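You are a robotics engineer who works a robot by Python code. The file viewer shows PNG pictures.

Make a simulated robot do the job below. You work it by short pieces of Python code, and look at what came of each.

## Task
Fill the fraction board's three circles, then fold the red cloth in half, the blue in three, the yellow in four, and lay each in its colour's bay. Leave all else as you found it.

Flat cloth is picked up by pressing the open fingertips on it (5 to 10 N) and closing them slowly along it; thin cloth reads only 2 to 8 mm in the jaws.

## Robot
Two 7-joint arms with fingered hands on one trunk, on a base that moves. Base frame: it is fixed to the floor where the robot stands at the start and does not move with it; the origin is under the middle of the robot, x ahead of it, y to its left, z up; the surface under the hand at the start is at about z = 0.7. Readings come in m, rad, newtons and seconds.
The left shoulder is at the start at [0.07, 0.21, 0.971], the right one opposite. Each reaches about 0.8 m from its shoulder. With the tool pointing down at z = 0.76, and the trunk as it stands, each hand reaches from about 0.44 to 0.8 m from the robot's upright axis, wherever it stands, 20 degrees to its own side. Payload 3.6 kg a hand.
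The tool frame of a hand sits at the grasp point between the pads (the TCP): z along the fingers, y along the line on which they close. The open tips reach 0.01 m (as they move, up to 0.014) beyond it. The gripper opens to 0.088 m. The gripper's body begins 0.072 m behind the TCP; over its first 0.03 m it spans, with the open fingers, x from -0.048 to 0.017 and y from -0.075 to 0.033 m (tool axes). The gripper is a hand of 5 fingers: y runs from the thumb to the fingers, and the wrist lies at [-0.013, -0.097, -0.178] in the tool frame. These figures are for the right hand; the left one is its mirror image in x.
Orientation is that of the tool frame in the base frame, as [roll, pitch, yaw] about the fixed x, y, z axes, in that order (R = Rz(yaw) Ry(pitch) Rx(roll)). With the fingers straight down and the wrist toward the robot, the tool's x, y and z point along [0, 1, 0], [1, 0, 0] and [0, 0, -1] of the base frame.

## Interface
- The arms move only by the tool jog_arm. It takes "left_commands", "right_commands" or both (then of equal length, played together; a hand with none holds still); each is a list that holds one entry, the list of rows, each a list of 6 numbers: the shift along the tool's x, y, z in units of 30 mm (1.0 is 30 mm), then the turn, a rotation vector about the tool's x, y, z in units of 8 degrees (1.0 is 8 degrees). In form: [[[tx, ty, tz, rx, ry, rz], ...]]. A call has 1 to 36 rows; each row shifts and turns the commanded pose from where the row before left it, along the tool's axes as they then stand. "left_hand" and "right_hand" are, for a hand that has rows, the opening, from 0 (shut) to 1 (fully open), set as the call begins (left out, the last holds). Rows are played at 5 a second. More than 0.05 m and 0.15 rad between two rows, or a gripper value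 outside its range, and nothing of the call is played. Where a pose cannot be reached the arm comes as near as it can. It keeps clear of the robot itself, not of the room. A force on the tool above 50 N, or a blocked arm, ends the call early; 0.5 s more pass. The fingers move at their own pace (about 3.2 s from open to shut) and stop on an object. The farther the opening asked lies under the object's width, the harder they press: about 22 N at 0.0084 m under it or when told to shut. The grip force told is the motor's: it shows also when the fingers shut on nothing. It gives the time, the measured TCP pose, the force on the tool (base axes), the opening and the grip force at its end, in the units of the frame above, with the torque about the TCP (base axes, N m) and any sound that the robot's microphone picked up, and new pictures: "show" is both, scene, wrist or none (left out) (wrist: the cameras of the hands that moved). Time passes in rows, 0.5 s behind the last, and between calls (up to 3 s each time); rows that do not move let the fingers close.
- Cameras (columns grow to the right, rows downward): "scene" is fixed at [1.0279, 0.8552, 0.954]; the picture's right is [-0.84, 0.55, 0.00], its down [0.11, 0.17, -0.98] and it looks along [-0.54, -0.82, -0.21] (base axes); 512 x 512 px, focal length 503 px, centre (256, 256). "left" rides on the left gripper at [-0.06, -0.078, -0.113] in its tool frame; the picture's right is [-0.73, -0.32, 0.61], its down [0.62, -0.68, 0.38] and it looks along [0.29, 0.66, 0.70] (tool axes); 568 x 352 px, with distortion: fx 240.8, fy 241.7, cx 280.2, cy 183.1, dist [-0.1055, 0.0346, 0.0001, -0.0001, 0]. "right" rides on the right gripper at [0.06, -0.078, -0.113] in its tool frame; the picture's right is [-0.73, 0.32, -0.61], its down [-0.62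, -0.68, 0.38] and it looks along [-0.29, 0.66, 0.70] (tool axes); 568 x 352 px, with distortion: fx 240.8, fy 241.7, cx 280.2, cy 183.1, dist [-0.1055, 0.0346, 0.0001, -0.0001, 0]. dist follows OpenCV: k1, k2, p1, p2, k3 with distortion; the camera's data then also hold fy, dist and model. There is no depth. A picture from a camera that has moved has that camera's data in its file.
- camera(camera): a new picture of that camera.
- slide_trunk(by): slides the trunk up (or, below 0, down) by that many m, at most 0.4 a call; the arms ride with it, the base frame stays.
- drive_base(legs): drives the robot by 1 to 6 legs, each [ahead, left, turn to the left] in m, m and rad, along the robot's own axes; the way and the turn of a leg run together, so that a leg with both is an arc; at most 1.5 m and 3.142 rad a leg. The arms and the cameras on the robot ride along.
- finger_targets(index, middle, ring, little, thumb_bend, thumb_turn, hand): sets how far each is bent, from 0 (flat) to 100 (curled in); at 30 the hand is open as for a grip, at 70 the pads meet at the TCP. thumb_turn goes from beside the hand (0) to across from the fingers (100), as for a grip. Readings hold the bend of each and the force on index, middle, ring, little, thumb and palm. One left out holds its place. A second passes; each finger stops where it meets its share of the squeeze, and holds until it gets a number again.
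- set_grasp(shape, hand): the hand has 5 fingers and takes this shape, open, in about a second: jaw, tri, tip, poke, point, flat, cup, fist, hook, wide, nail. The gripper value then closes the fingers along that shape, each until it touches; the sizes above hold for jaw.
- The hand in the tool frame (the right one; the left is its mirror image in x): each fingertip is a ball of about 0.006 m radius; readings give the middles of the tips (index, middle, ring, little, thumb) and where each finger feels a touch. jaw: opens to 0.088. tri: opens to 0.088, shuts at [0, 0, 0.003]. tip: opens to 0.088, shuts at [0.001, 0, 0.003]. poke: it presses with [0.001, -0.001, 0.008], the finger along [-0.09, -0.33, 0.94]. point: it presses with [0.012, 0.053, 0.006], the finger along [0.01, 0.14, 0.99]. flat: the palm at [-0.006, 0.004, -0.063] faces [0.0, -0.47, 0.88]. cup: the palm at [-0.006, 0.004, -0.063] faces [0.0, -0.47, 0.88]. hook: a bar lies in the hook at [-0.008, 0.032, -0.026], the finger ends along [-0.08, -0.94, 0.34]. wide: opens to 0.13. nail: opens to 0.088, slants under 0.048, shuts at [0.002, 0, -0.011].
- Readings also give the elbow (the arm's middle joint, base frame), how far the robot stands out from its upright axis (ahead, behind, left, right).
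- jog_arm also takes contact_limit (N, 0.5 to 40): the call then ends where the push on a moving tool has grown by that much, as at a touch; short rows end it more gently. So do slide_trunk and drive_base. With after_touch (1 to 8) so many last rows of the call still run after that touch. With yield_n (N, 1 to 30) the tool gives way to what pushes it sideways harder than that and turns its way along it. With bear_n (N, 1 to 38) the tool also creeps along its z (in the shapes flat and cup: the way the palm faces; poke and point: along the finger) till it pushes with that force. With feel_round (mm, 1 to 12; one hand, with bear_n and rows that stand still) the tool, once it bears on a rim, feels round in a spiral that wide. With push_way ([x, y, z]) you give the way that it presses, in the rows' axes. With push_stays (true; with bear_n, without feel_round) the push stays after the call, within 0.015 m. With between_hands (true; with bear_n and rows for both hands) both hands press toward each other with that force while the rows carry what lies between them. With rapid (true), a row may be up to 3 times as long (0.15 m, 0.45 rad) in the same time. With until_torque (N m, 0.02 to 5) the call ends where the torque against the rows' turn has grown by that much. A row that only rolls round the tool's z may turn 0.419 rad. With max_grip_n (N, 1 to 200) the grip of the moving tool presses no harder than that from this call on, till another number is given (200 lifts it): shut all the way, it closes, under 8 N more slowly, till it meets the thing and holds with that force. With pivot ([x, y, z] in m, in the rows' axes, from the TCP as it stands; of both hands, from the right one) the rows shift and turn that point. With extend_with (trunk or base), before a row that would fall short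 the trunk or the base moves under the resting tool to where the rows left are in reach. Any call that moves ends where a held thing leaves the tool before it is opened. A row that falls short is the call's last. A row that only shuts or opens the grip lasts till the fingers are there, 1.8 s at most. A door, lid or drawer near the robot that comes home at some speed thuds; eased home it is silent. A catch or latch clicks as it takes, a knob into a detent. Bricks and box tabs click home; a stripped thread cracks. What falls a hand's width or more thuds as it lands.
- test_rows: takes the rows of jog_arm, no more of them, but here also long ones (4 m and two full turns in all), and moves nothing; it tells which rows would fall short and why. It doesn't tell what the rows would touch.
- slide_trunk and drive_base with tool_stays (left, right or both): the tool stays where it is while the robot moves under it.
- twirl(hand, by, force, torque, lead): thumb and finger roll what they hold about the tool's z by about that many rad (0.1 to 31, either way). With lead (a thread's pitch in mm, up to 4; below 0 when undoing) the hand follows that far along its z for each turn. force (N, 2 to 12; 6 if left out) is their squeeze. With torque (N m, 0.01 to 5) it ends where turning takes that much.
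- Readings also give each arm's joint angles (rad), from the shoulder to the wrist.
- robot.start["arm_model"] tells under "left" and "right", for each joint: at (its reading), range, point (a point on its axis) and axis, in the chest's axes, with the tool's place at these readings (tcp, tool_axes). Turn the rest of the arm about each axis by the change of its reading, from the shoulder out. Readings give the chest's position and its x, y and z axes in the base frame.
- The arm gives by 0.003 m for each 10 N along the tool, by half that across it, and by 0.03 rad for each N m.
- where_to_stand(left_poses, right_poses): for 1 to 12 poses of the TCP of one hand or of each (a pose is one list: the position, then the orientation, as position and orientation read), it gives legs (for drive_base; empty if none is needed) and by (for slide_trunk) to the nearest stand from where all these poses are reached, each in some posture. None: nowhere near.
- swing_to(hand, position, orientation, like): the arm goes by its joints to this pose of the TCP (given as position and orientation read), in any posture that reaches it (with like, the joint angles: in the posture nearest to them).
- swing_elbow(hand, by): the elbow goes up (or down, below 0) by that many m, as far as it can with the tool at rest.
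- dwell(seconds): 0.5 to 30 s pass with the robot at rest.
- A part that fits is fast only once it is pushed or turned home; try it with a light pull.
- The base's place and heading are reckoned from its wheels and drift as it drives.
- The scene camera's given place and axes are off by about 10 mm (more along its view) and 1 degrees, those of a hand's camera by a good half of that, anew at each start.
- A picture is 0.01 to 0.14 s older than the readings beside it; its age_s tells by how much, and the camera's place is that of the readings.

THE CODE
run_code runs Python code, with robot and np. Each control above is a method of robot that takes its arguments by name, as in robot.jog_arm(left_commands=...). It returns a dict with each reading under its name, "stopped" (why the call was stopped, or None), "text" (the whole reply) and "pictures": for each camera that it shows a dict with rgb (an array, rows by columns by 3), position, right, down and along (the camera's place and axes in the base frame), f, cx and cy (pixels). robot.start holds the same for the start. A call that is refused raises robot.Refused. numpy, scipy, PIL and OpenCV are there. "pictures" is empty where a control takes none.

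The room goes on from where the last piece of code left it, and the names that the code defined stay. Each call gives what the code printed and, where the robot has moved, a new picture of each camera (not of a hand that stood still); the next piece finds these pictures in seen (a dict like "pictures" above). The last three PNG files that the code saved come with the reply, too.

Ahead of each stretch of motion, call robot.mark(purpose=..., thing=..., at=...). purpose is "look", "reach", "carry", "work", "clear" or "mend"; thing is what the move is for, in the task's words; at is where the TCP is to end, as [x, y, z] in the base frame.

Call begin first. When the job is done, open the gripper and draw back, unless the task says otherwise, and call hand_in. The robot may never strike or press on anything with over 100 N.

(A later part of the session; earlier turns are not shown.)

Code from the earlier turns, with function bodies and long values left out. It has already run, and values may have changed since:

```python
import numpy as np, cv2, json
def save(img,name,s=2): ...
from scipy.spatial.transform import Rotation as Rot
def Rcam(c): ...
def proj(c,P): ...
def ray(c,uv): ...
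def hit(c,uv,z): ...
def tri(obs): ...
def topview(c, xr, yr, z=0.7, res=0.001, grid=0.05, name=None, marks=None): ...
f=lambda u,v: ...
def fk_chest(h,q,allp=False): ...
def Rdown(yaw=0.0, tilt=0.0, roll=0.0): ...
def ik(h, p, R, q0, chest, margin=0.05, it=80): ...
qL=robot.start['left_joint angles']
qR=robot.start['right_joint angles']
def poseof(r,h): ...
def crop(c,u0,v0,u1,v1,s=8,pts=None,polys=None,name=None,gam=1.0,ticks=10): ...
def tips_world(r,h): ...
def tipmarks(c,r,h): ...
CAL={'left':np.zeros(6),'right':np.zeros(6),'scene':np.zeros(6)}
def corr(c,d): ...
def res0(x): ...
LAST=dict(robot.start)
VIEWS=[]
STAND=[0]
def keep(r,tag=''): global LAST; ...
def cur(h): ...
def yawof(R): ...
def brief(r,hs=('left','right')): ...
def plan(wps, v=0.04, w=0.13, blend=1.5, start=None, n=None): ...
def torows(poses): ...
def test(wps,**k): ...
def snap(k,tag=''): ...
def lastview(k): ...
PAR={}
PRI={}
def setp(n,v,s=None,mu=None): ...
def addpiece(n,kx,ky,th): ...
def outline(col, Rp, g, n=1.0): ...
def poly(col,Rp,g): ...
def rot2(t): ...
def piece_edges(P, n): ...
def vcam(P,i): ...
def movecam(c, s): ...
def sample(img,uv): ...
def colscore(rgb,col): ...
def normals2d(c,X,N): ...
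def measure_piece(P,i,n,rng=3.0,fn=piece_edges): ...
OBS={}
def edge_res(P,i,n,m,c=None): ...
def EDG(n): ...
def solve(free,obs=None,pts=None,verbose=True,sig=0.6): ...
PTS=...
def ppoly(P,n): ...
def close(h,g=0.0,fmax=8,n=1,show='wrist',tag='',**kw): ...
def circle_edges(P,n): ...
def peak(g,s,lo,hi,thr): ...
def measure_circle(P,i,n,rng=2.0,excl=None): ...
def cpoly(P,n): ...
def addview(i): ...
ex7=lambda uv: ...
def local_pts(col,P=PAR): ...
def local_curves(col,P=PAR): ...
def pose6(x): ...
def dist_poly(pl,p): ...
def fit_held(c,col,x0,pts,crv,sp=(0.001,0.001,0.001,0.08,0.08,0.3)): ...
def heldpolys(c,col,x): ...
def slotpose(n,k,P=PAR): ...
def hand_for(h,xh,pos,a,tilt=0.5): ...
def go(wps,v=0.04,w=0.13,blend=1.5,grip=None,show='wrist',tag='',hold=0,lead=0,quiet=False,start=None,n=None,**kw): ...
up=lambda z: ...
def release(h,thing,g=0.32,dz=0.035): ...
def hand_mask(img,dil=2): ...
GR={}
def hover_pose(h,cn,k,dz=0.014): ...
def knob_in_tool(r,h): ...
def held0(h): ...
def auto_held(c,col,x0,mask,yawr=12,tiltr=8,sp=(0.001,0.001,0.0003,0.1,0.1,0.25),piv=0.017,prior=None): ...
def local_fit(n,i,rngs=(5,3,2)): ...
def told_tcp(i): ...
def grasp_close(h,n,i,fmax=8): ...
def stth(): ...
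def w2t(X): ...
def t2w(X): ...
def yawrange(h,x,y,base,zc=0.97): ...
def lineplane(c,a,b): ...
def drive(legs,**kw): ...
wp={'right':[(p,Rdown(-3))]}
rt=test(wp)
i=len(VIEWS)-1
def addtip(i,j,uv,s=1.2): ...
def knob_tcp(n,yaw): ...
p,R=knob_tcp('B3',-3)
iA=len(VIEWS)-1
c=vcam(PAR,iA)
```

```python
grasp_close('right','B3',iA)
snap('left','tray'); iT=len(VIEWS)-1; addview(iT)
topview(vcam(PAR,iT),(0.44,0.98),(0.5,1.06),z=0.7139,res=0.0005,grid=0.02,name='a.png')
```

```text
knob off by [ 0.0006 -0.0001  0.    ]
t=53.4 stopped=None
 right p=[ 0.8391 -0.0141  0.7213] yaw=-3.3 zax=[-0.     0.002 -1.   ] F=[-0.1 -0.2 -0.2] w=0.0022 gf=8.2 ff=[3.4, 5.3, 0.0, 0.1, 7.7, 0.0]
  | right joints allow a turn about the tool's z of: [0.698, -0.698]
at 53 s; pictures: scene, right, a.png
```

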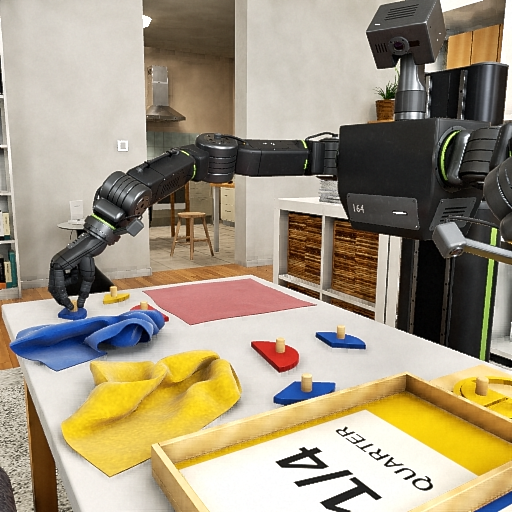

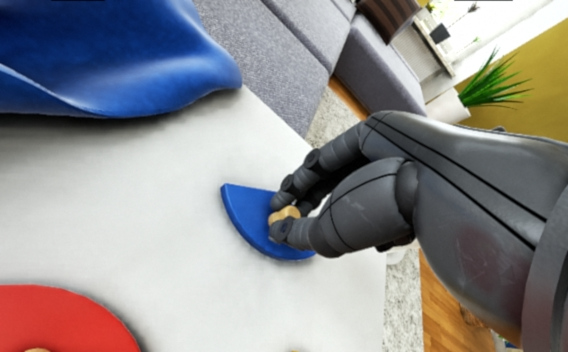

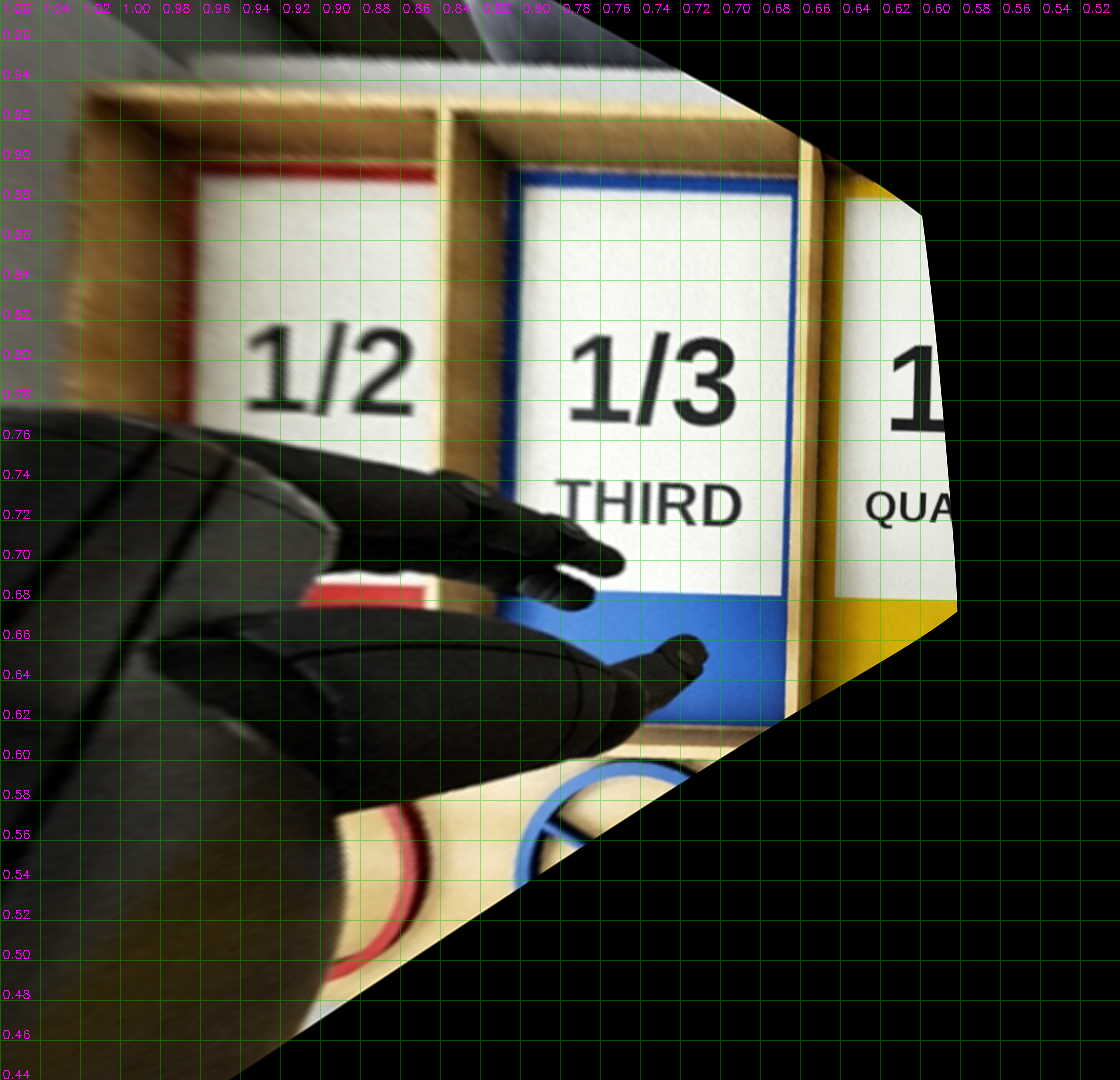

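```python
setp('CR',[0.546,0.911,np.radians(-1.7)],[0.02,0.02,0.2])
pR,RR=cur('right'); pL,RL=cur('left')
p,R=knob_tcp('R2',-28); print(p)
robot.mark(purpose='reach',thing='far red half piece',at=list(p))
cR=np.array([0.68,-0.16,0.79])
wp={'right':[(pR+[-0.005,0,0.05],RR),(cR,Rdown(3)),(cR,Rdown(3)),(cR,Rdown(3)),(cR,Rdown(3))],
    'left':[(pL+[0,-0.05,0.025],Rdown(42)),([0.67,0.33,0.80],Rdown(5)),(p+[-0.015,0.015,0.065],R),(p+up(0.02),R),(p,R)]}
vv=[0.03,0.045,0.045,0.025,0.014]
rt=test(wp,v=vv); assert 'every row is in reach' in rt['text']
r=go(wp,v=vv,tag='atR2')
iA=[i for i,v in enumerate(VIEWS) if v['cam']=='left'][-1]; local_fit('R2',iA)
c=vcam(PAR,iA); crop(c,220,140,400,330,6,tipmarks(corr(VIEWS[iA]['c'],CAL['left']),LAST,'left'),polys=[proj(c,q) for q in ppoly(PAR,'R2')],name='a.png')
print(cur('left')[1].T@(w2t(np.r_[PAR['R2'][:2],0.717])-cur('left')[0]))
```

```text
[0.7428 0.0501 0.721 ]
20 rows: every row is in reach
left fingertips at the last pose, as now bent (base frame): [[0.758, 0.034, 0.718], [0.765, 0.048, 0.718], [0.748, 0.071, 0.768], [0.753, 0.08, 0.773], [0.725, 0.06, 0.718]]
right fingertips at the last pose, as now bent (base frame): [[0.688, -0.152, 0.787], [0.69, -0.167, 0.787], [0.676, -0.182, 0.842], [0.675, -0.191, 0.847], [0.672, -0.16, 0.788]]
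t=58.7 stopped=None
 right p=[ 0.6802 -0.1609  0.791 ] yaw=3.2 zax=[ 0.  0. -1.] F=[ 0.4  0.1 -0.5] w=0.0037 gf=7.6 ff=[4.8, 5.7, 0.0, 0.1, 7.9, 0.0]
 left p=[0.7439 0.05   0.7213] yaw=-27.7 zax=[-0.     0.003 -1.   ] F=[ 0.2 -0.6  0.4] w=0.0266 gf=0.2 ff=[0.0, 0.1, 0.0, 0.0, 0.1, 0.0]
  | left joints allow a turn about the tool's z of: [1.047, -1.396]
  | right joints allow a turn about the tool's z of: [1.571, -1.745]
R2 local fit [0.7434 0.0544 0.0074] moved [-0.001   0.0008  0.0051] 47 rms 0.26
[-0.0002 -0.0028  0.0043]
at 59 s; pictures: scene, right, left, a.png
```

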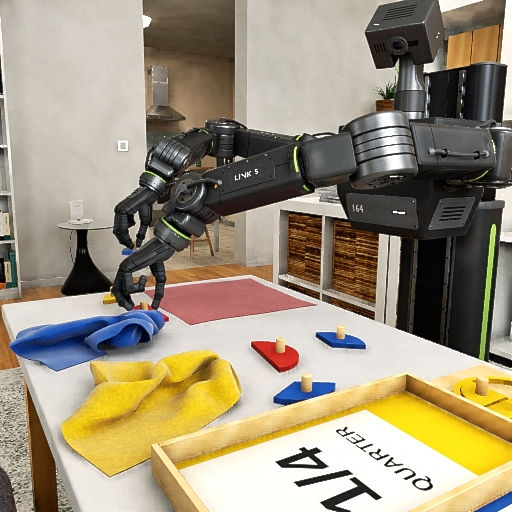

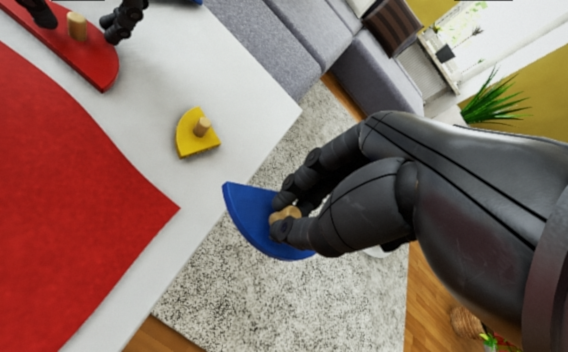

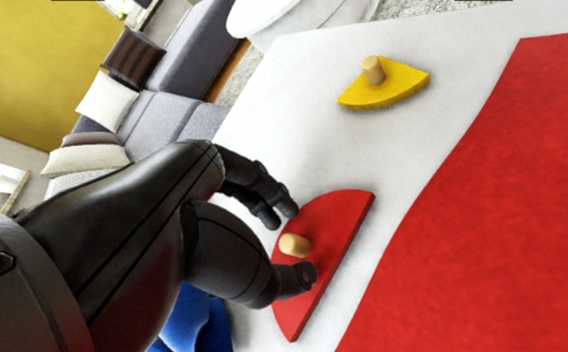

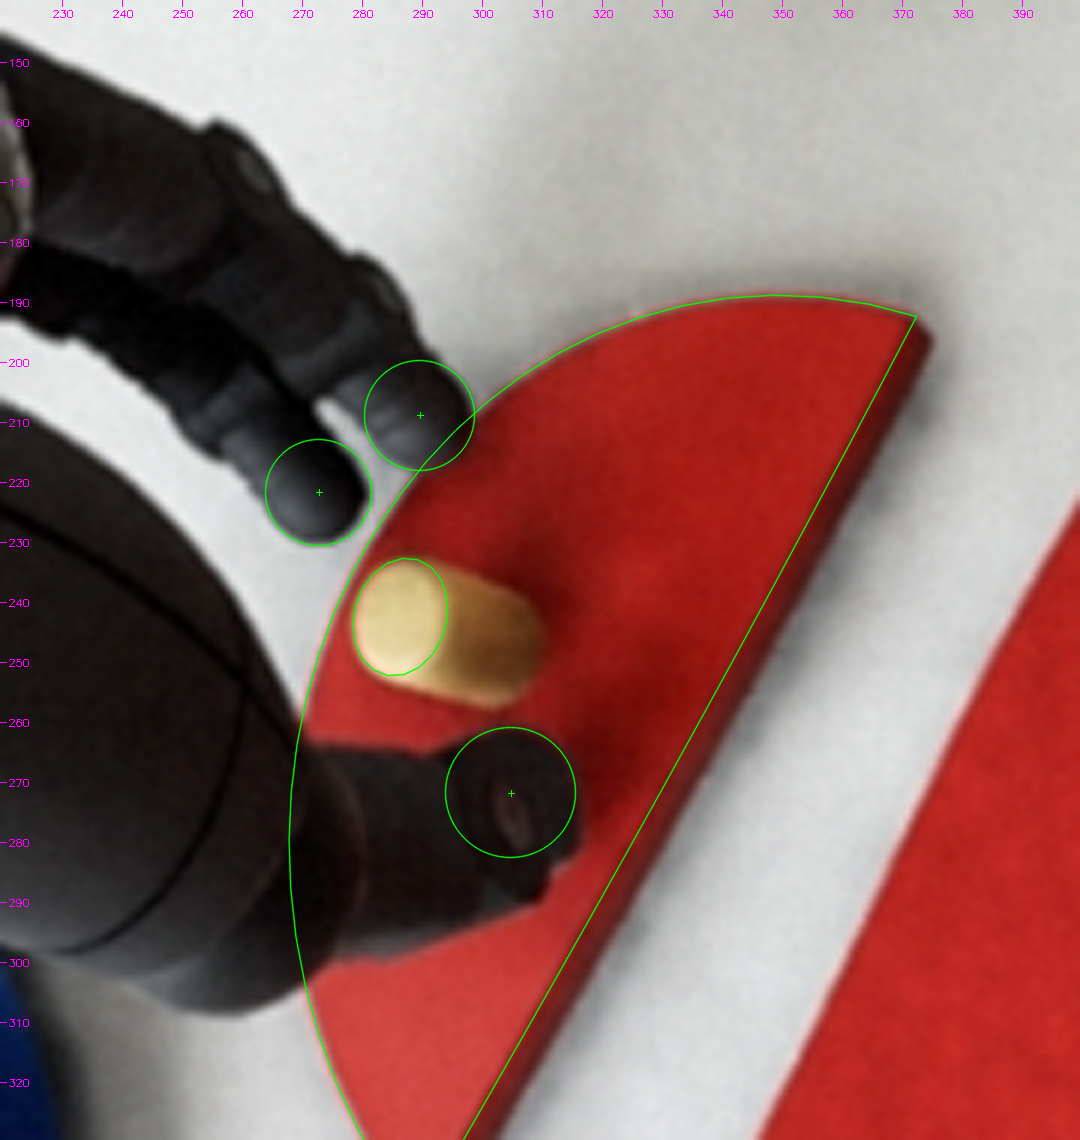

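```python
iB=[i for i,v in enumerate(VIEWS) if v['cam']=='right'][-1]; addview(iB)
q=hit(vcam(PAR,iA),(370.5,62.5),0.7254); print(q,hit(vcam(PAR,iB),(204,122),0.7254))
a_=hit(vcam(PAR,iB),(220,142),0.7078); addpiece('Y4',q[0],q[1],np.degrees(np.arctan2(q[1]-a_[1],q[0]-a_[0]))); print(PAR['Y4'])
for rng in (5,3,2):
    for i in (iA,iB,0): OBS[(i,'Y4')]=measure_piece(PAR,i,'Y4',rng)
    solve(['Y4'],obs={k:m for k,m in OBS.items() if k[1]=='Y4'},pts=[],verbose=rng==2)
def yawrange(h,x,y,base,zc=0.97,z=0.73):
    sy=0.21 if h=='left' else -0.21; ok=[]; th=np.radians(base[2]); sh=np.array(base[:2])+rot2(th)@[0.07,sy]
    y0=int(round(np.degrees(np.arctan2(y-sh[1],x-sh[0]))/10))*10
    q0,e=ik(h,[x,y,z],Rdown(y0),qL if h=='left' else qR,(base[0],base[1],zc,th),margin=0.1)
    for sg in (1,-1):
        q=q0
        for yaw in range(y0,sg*181,sg*10):
            q,e=ik(h,[x,y,z],Rdown(yaw),q,(base[0],base[1],zc,th),it=30,margin=0.1)
            if e<1e-3: ok.append(yaw)
            else: break
    return (min(ok),max(ok)) if ok else None
for base in ((0.12,0.36,15),(0.12,0.36,20),(0.14,0.38,15)):
    print(base)
    print('  L',{n:yawrange('left',*xy,base) for n,xy in dict(R1=(0.655,0.323),B1=(0.548,0.325),B2=(0.7,0.435),CB=(0.54,0.745),CR=(0.546,0.94)).items()})
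    print('  R',{n:yawrange('right',*xy,base) for n,xy in dict(Y4=(0.755,-0.075),sY=(0.515,0.556),sB=(0.526,0.72),sB0=(0.57,0.743),sB1=(0.527,0.77),B1=(0.548,0.325),B2=(0.7,0.435)).items()})
grasp_close('left','R2',iA)
```

```text
[ 0.7534 -0.0711  0.7254] [ 0.755  -0.0716  0.7254]
[ 0.7534 -0.0711  2.0767]
Y4 [ 0.7554 -0.072   1.9835] +- [0.0001 0.0001 0.0062]
{(31, 'Y4'): (34, 0.55), (30, 'Y4'): (35, 0.49), (0, 'Y4'): (39, 0.61)}
(0.12, 0.36, 15)
  L {'R1': (-100, 20), 'B1': (-140, 20), 'B2': (-90, 50), 'CB': (-100, 70), 'CR': (-50, 100)}
  R {'Y4': (-80, 60), 'sY': (-20, 170), 'sB': (40, 110), 'sB0': None, 'sB1': None, 'B1': None, 'B2': (-50, 130)}
(0.12, 0.36, 20)
  L {'R1': (-90, 10), 'B1': (-130, 10), 'B2': (-80, 40), 'CB': (-100, 80), 'CR': (-50, 100)}
  R {'Y4': (-70, 60), 'sY': (-30, 180), 'sB': (30, 130), 'sB0': (30, 100), 'sB1': (60, 90), 'B1': None, 'B2': (-50, 130)}
(0.14, 0.38, 15)
  L {'R1': (-110, 10), 'B1': (-150, 10), 'B2': (-100, 50), 'CB': (-110, 60), 'CR': (-60, 90)}
  R {'Y4': (-70, 60), 'sY': (-20, 180), 'sB': (30, 130), 'sB0': (40, 100), 'sB1': None, 'B1': None, 'B2': (-50, 130)}
knob off by [-0.0002 -0.0022  0.    ]
t=60.8 stopped=None
 left p=[0.7418 0.051  0.7207] yaw=-27.7 zax=[-0.     0.003 -1.   ] F=[ 0.6 -0.2  0. ] w=0.0044 gf=5.5 ff=[3.9, 4.1, 0.0, 0.0, 5.5, 0.0]
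  | left joints allow a turn about the tool's z of: [1.047, -1.396]
at 61 s; pictures: scene, left
```

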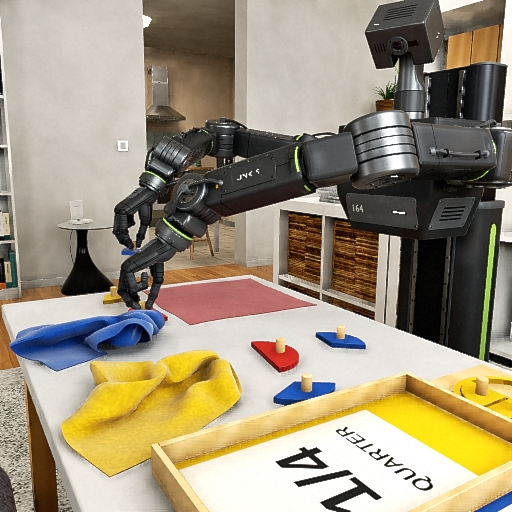

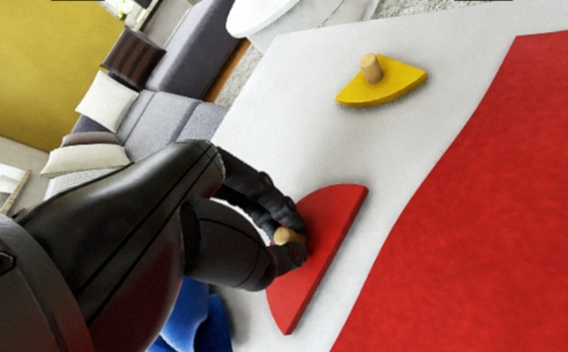

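```python
pL,RL=cur('left'); pR,RR=cur('right')
robot.mark(purpose='carry',thing='red half and blue third pieces',at=[0.546,0.937,0.73])
wp={'left':[(pL+[-0.005,0,0.06],RL),([0.68,0.15,0.80],Rdown(5))],'right':[(pR+[-0.01,0.01,0.004],RR),([0.64,-0.08,0.80],Rdown(15))]}
r=go(wp,v=[0.025,0.04],tag='lifted')
r=drive([[0.057,0.265,float(np.radians(18))]])
print(r['left_elbow'])
```

```text
t=63.3 stopped=None
 left p=[0.6797 0.1504 0.7999] yaw=5.0 zax=[-0.001  0.002 -1.   ] F=[ 0.8 -0.3 -0.2] w=0.0037 gf=5.9 ff=[5.5, 5.9, 0.1, 0.0, 5.4, 0.0]
 right p=[ 0.6398 -0.0801  0.7996] yaw=15.0 zax=[ 0.    -0.002 -1.   ] F=[-0.1  0.1 -0.4] w=0.0056 gf=7.7 ff=[3.7, 5.3, 0.0, 0.0, 7.6, 0.1]
  | left joints allow a turn about the tool's z of: [2.094, -1.222]
  | right joints allow a turn about the tool's z of: [1.745, -1.745]
t=65.5 stopped=None
 left p=[0.6525 0.5905 0.8   ] yaw=22.8 zax=[-0.002  0.001 -1.   ] F=[-0.1 -0.1 -0.1] w=0.0015 gf=5.3 ff=[4.3, 6.0, 0.0, 0.0, 5.3, 0.0]
 right p=[0.6849 0.3588 0.7999] yaw=32.8 zax=[ 0.001 -0.002 -1.   ] F=[0.  0.3 0.3] w=0.0052 gf=7.7 ff=[3.6, 5.6, 0.0, 0.1, 7.5, 0.1]
[0.1306, 0.369, 0.308] stands out [0.61, 0.27, 0.38, 0.52]
[0.366, 0.774, 1.053]
at 66 s; pictures: scene, right, left
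```

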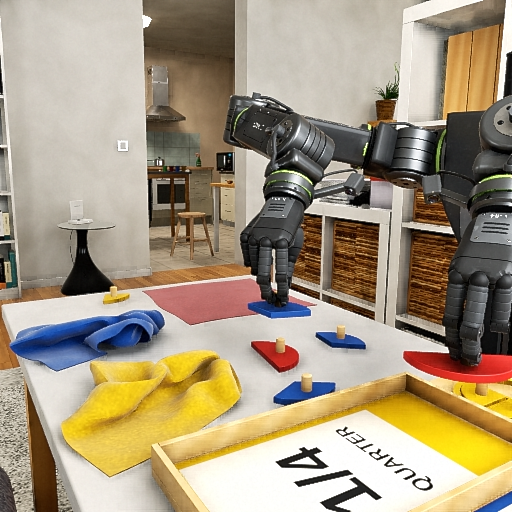

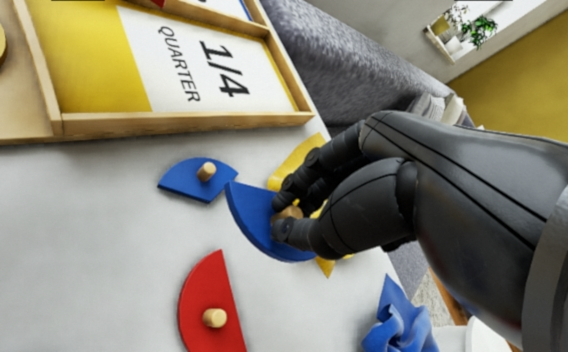

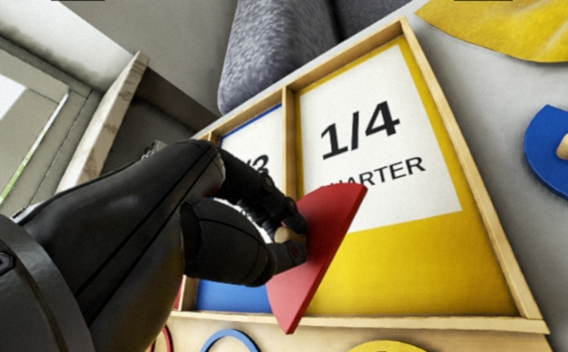

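```python
iR=None
cR_=snap('right','standB'); iR=len(VIEWS)-1; cL_=snap('left','standB'); iL=len(VIEWS)-1; addview(iR); addview(iL)
for rng in (6,4,2):
    for i,n in ((iR,'B2'),(iR,'R1'),(iL,'B2')): OBS[(i,n)]=measure_piece(PAR,i,n,rng)
    solve(['st2','v%d'%iR,'v%d'%iL],obs={k:m for k,m in OBS.items() if k[0] in(iR,iL)},pts=[],verbose=rng==2)
c=vcam(PAR,iR); crop(c,130,140,330,352,4,polys=[proj(c,q) for n in('B2','R1') for q in ppoly(PAR,n)],name='a.png')
def hover_pose(h,cn,k,dz=0.014):
    s,a=slotpose(cn,k); g=GR[h]; yaw=(np.degrees(a-stth()-g['rel'])+180)%360-180; R=Rdown(yaw)
    return w2t(s)+up(g['dz']+dz)+R@[0,0.0004,0],yaw
tgt,yaw=hover_pose('left','CR',0); print(tgt,yaw)
wp={'left':[(tgt+[0.01,-0.14,0.04],Rdown(yaw-3)),(tgt+[0,-0.04,0.008],Rdown(yaw))]}
rt=test(wp,v=[0.04,0.03]); assert 'every row is in reach' in rt['text']
r=go(wp,v=[0.04,0.03],hold=1,tag='hoverR2'); print(r['left_elbow'],r['stands out'])
i=len(VIEWS)-1; addview(i); c=vcam(PAR,i)
crop(c,200,130,420,352,5,polys=[proj(c,q) for q in cpoly(PAR,'CR')],name='b.png',gam=0.7)
```

```text
st2 [0.0014 0.0059 0.0042] +- [0.0006 0.0006 0.0025]
v36 [ 0.0003  0.0001 -0.0003  0.     -0.0009 -0.0001] +- [0.0005 0.0005 0.0004 0.0017 0.0018 0.0019]
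v37 [-0.0003  0.      0.      0.      0.0007  0.0002] +- [0.0005 0.0005 0.0005 0.0019 0.0018 0.0018]
{(36, 'B2'): (43, 0.36), (36, 'R1'): (45, 0.22), (37, 'B2'): (19, 0.48)}
[0.5474 0.9324 0.7427] 59.959996070045634
11 rows: every row is in reach
left fingertips at the last pose, as now bent (base frame): [[0.559, 0.894, 0.748], [0.547, 0.904, 0.748], [0.527, 0.899, 0.806], [0.519, 0.903, 0.809], [0.543, 0.885, 0.748]]
t=69.4 stopped=None
 left p=[0.5478 0.8917 0.7505] yaw=59.7 zax=[ 0.005 -0.001 -1.   ] F=[0.2 0.  0.1] w=0.0030 gf=5.5 ff=[5.2, 6.4, 0.0, 0.0, 5.2, 0.0]
  | left joints allow a turn about the tool's z of: [2.269, -0.873]
[0.216, 0.885, 1.02] [0.59, 0.27, 0.54, 0.52]
at 69 s; pictures: scene, left, a.png, b.png
```

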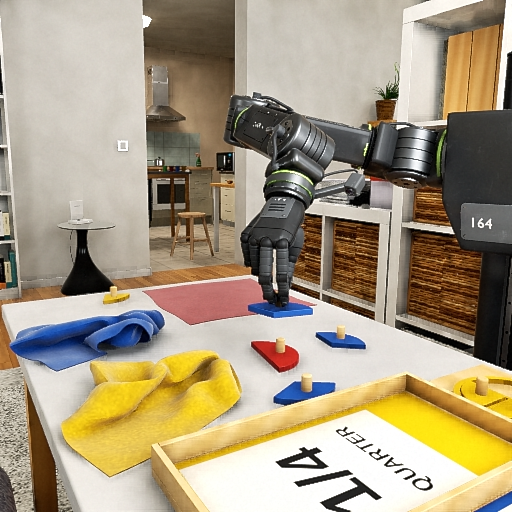

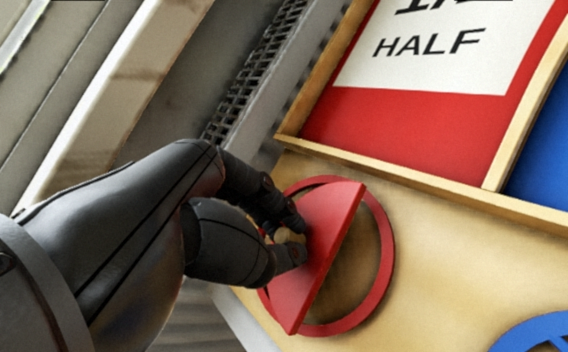

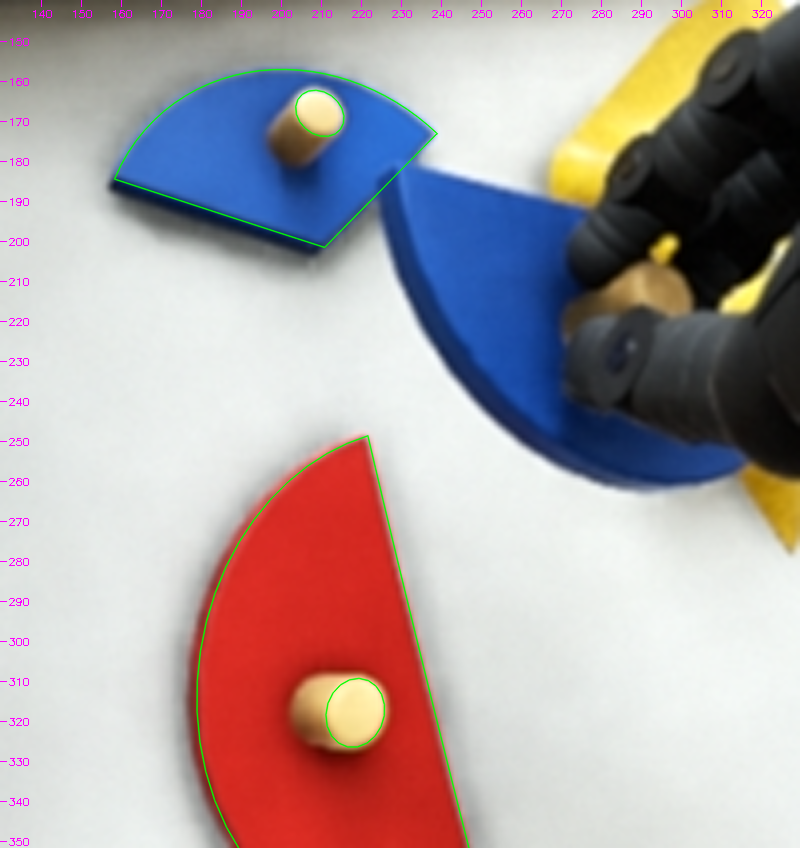

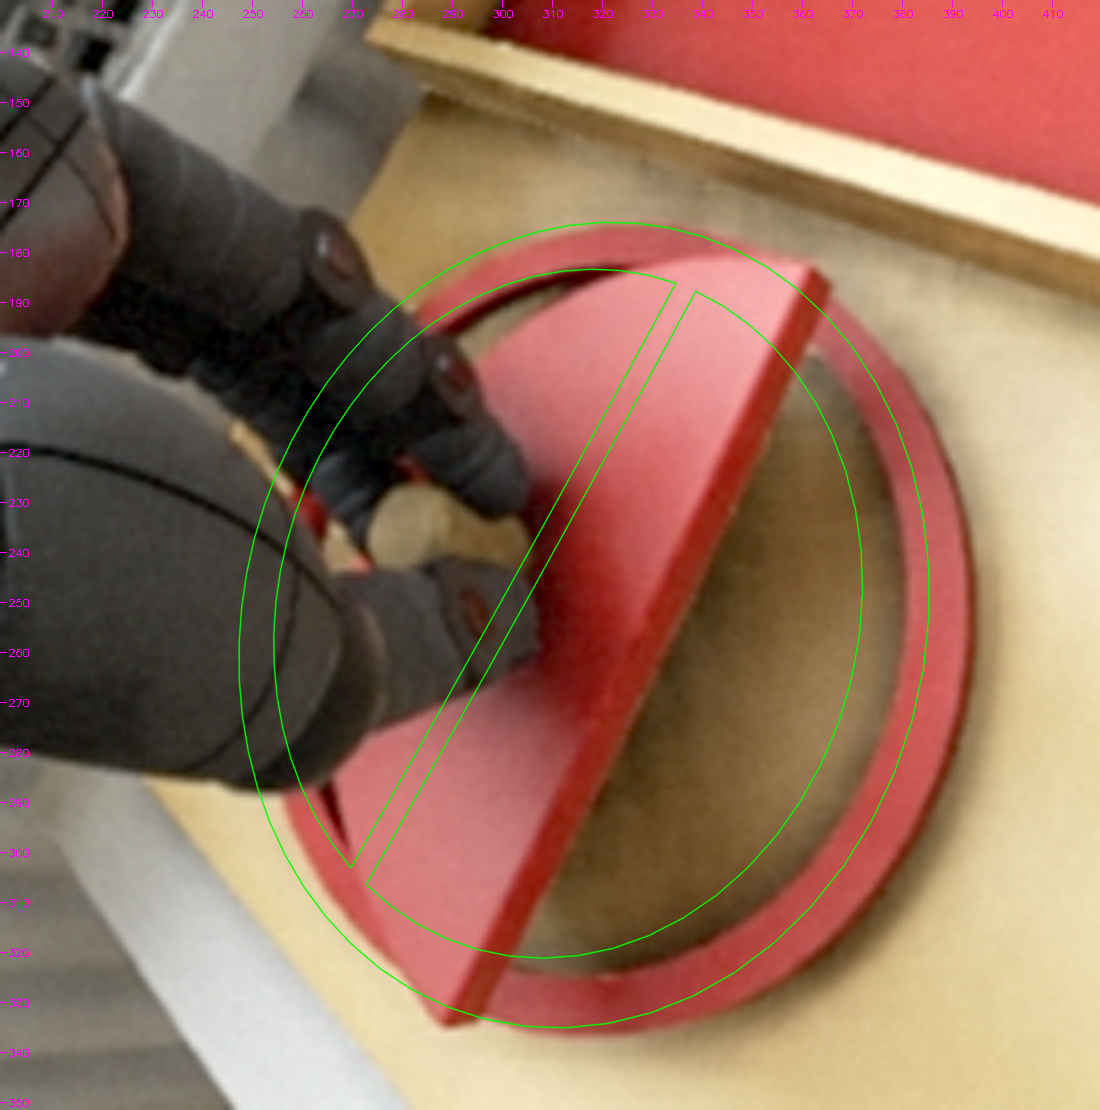

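```python
iH=len(VIEWS)-1; c=vcam(PAR,iH)
PAR['Ri']=np.array([0.0510]); PAR['Ro']=np.array([0.0580]); PAR['sw']=np.array([0.002])
xh=None
def held0(h):
    p,R=cur(h); g=GR[h]; k=knob_in_tool(LAST,h); q=t2w(p+R@[k[0],k[1],g['dz']])
    return np.r_[q,0,0,g['rel']+np.radians(yawof(R))+stth()]
m=hand_mask(c['rgb']); m[:,312:]=False
xh=auto_held(c,'R',held0('left'),m)
def excl_of(c,col,x,mask,d=4):
    im=mask.astype(np.uint8).copy()
    hull=cv2.convexHull(np.vstack(heldpolys(c,col,x)).astype(np.float32)); cv2.fillPoly(im,[np.round(hull).astype(np.int32)],1)
    im=cv2.dilate(im,np.ones((2*d+1,2*d+1),np.uint8))
    return lambda uv: im[int(np.clip(uv[1],0,351)),int(np.clip(uv[0],0,567))]>0
ex=excl_of(c,'R',xh,m,3)
PAR['CR']=np.array([0.5455,0.906,np.radians(-1.7)]); PRI['CR']=(PAR['CR'].copy(),np.array([0.01,0.01,0.003]))
for rng in (4,2.5,1.5):
    OBS[(iH,'CR')]=measure_circle(PAR,iH,'CR',rng,ex)
    solve(['CR'],obs={(iH,'CR'):OBS[(iH,'CR')]},pts=[],verbose=rng<2)
crop(c,230,160,410,345,6,polys=heldpolys(c,'R',xh)[:3]+[proj(c,q) for q in cpoly(PAR,'CR')],pts=OBS[(iH,'CR')][:,2:4],name='a.png',gam=0.7)
crop(c,0,0,284,230,4,name='b.png',gam=0.7,ticks=20)
topview(c,(0.44,0.72),(0.72,1.04),z=0.7295,res=0.0004,grid=0.02,name='c.png')
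print('crack',tri([(vcam(PAR,7),(37,175)),(vcam(PAR,24),(91,137)),(c,(114,76))]))
```

```text
held: scores [74.1 74.  73.7 73.6] of 133 pos [0.5493 0.9009 0.7308] d [0.0012 0.0011 0.0001] tilt/yaw [-0.8368 -1.943  90.5256] dyaw 2.5
CR [ 0.5476  0.9063 -0.0297] +- [0.0001 0.0001 0.003 ]
{(38, 'CR'): (26, 0.12)}
crack (array([0.5844, 0.9943, 0.8574]), [array([-0.1, -0.3]), array([1. , 0.2]), array([-2.6,  0. ])])
at 69 s; pictures: a.png, b.png, c.png
```

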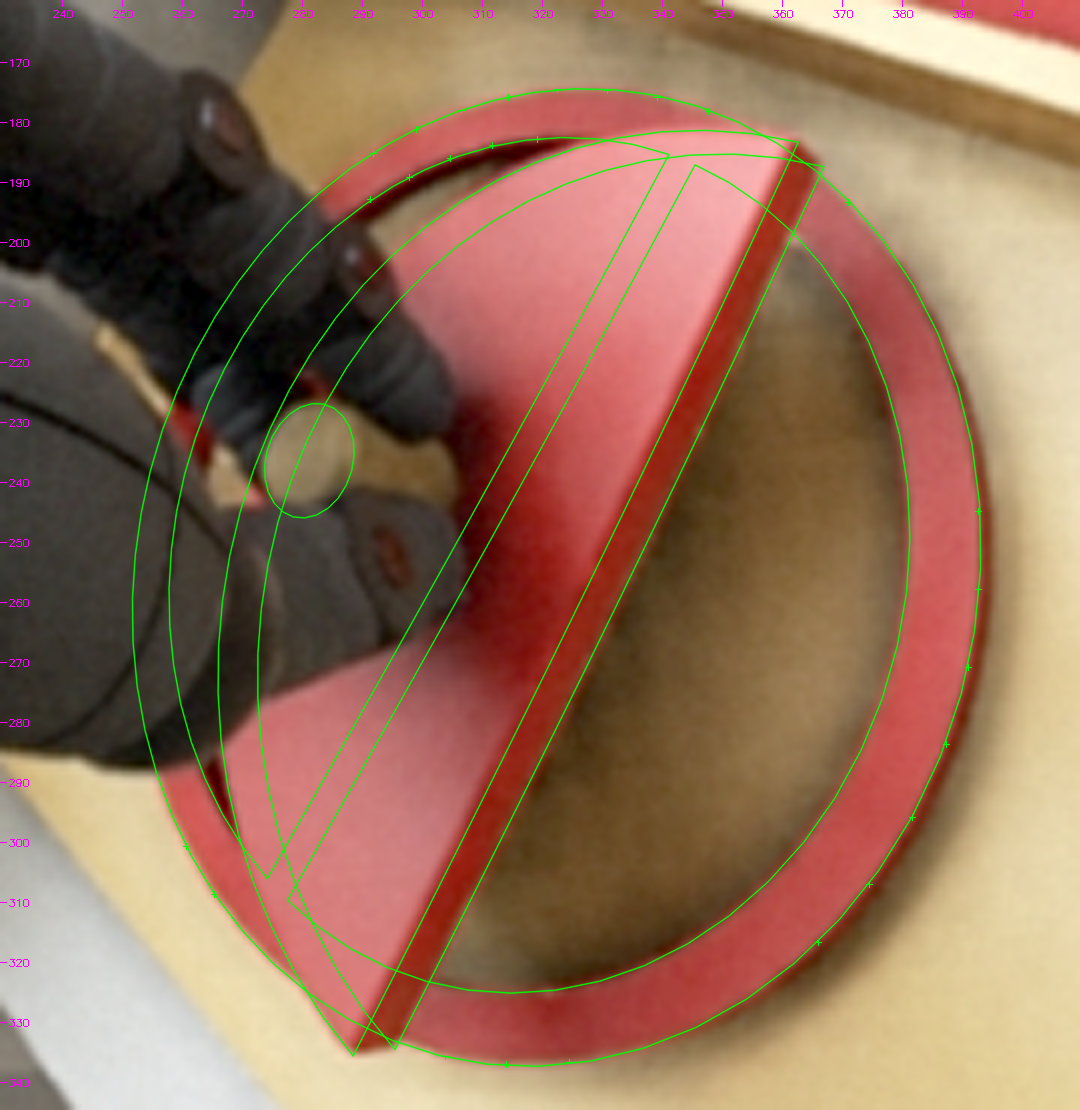

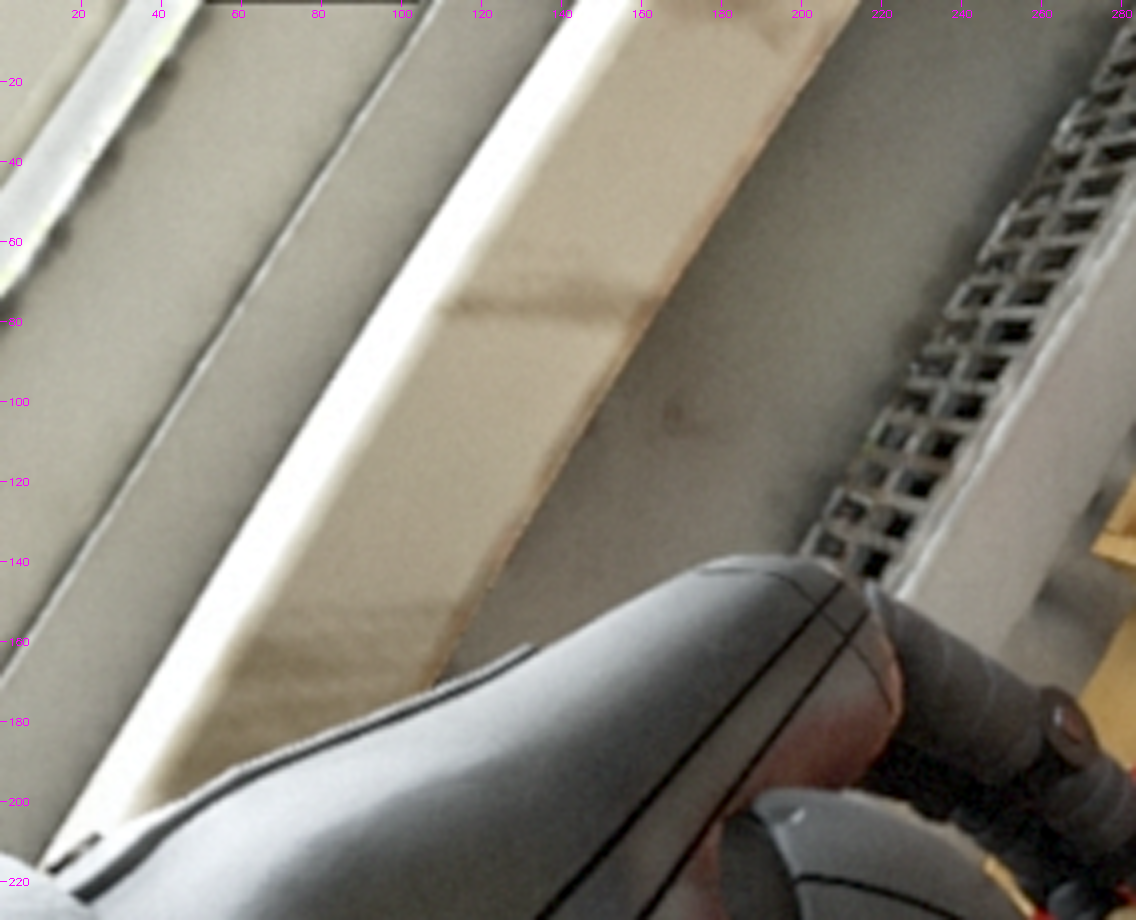

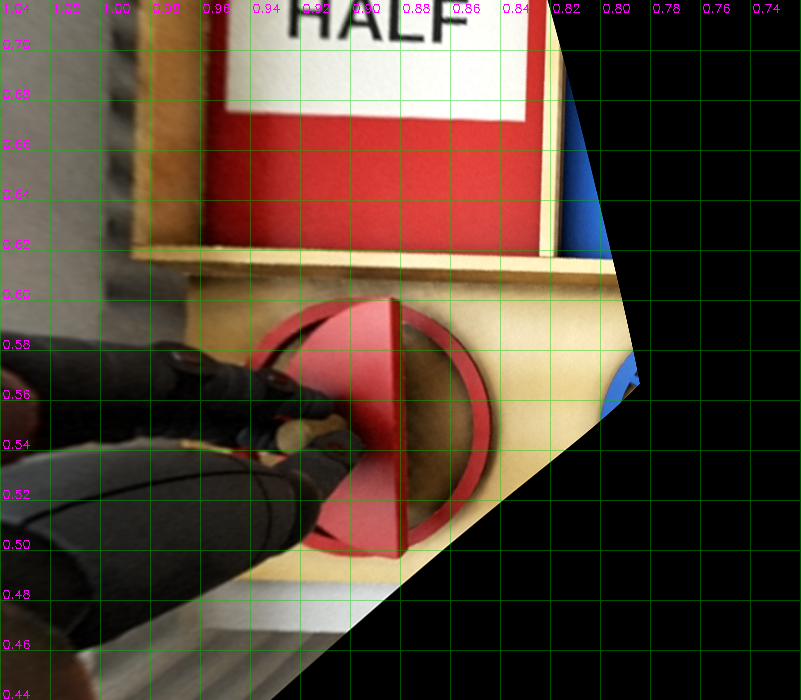

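```python
def hand_for(h,xh,pos,a,tilt=0.9):
    xx=np.array(xh); xx[3:5]*=tilt; t,Rp_=pose6(xx); p,R=cur(h); Rz=Rot.from_euler('z',stth()).as_matrix()
    D=Rot.from_euler('z',a).as_matrix()@Rp_.T
    return w2t(pos+D@(t2w(p)-t)),Rz.T@D@Rz@R
sp_,a=slotpose('CR',0)
pt,Rt=hand_for('left',xh,sp_+up(0.008),a); print(pt,yawof(Rt))
r=go({'left':[(pt+up(0.007),Rt),(pt,Rt)]},v=[0.015,0.007],w=0.06,tag='nearR2'); print(r['left_elbow'])
i=len(VIEWS)-1; addview(i); c=vcam(PAR,i)
crop(c,240,160,410,350,6,polys=heldpolys(c,'R',np.r_[sp_+up(0.008),0,0,a])[:3]+[proj(c,q) for q in cpoly(PAR,'CR')],name='a.png',gam=0.7)
crop(c,240,160,410,350,6,name='b.png',gam=0.7)
```

```text
[0.5475 0.9236 0.7367] 57.48573324958512
t=70.9 stopped=None
 left p=[0.548  0.9235 0.737 ] yaw=57.5 zax=[-0.027  0.013 -1.   ] F=[ 0.5 -0.3 -0.1] w=0.0030 gf=5.3 ff=[2.2, 4.5, 0.1, 0.1, 4.9, 0.0]
  | left joints allow a turn about the tool's z of: [2.094, -0.873]
[0.213, 0.887, 1.008]
at 71 s; pictures: scene, left, a.png, b.png
```

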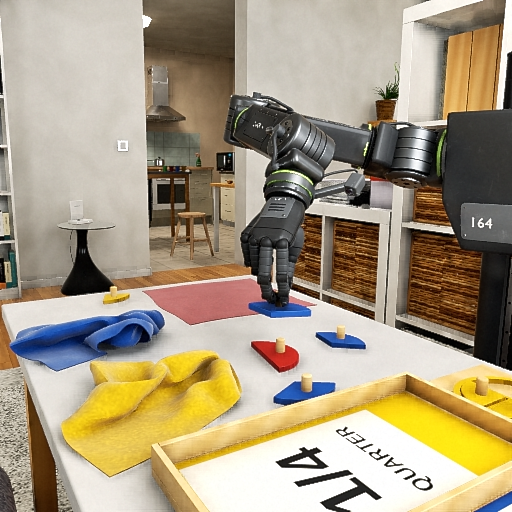

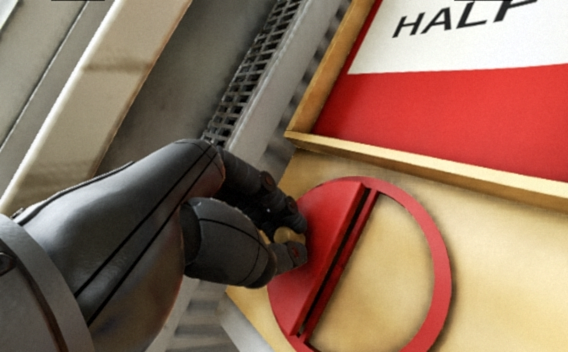

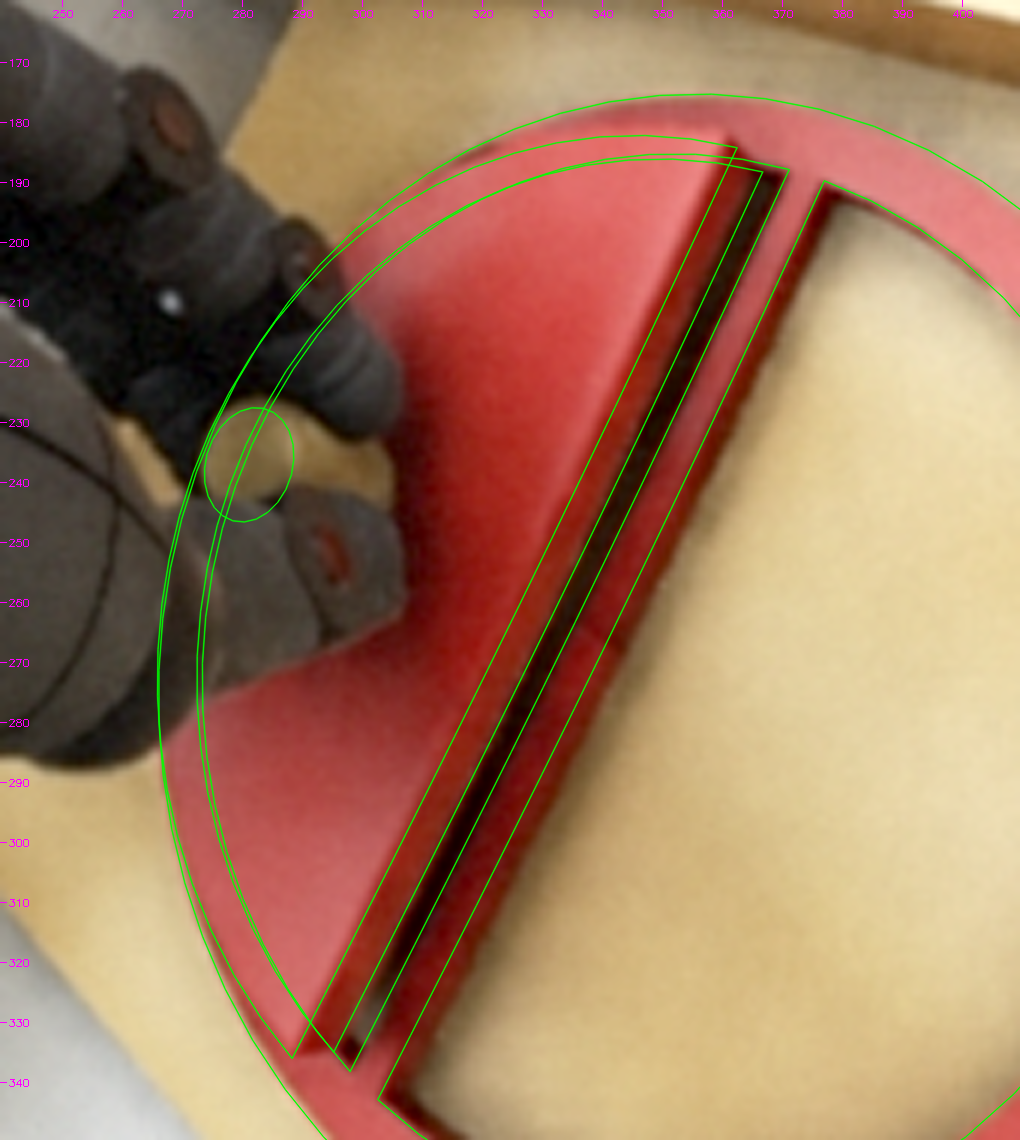

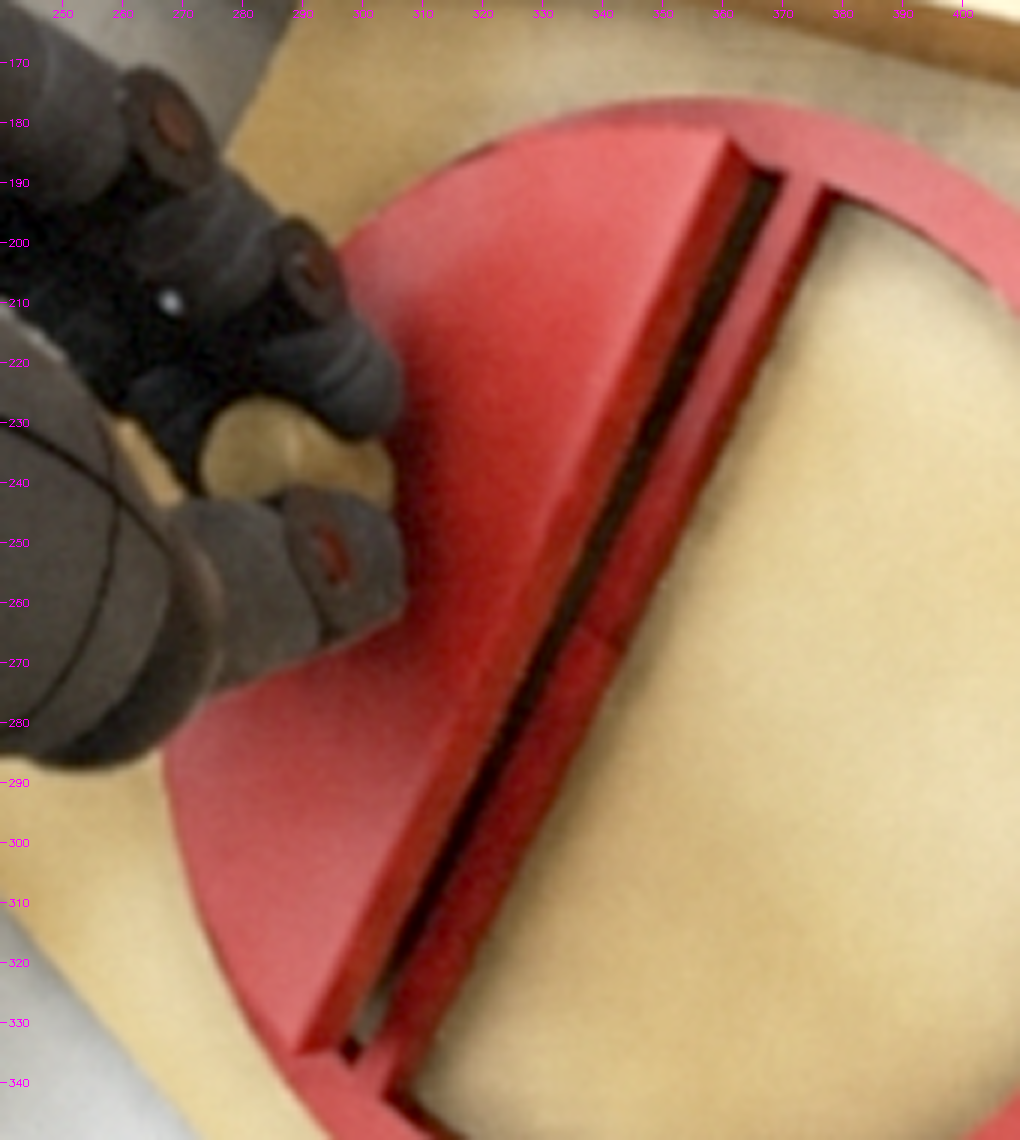

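```python
def insert(h,tag,dxy=(0,0),dyaw=0.0,dz=0.0088,box=(230,160,410,345)):
    p,R=cur(h); Rn=Rot.from_euler('z',dyaw,degrees=True).as_matrix()@R; d=np.r_[dxy,0]
    r=go({h:[(p+d-up(0.002),Rn),(p+d-up(dz),Rn)]},v=0.004,w=0.05,blend=1.0,contact_limit=4,tag=tag)
    i=len(VIEWS)-1; addview(i); crop(vcam(PAR,i),*box,6,name='b.png',gam=0.7); return r
r=insert('left','inR2',(-0.0006,-0.0003))
```

```text
t=72.1 stopped=None
 left p=[0.5475 0.9234 0.7286] yaw=57.5 zax=[-0.027  0.013 -1.   ] F=[ 0.4  0.7 -0.2] w=0.0030 gf=5.5 ff=[2.2, 4.4, 0.1, 0.1, 4.9, 0.0]
  | left joints allow a turn about the tool's z of: [2.094, -1.047]
at 72 s; pictures: scene, left, b.png
```

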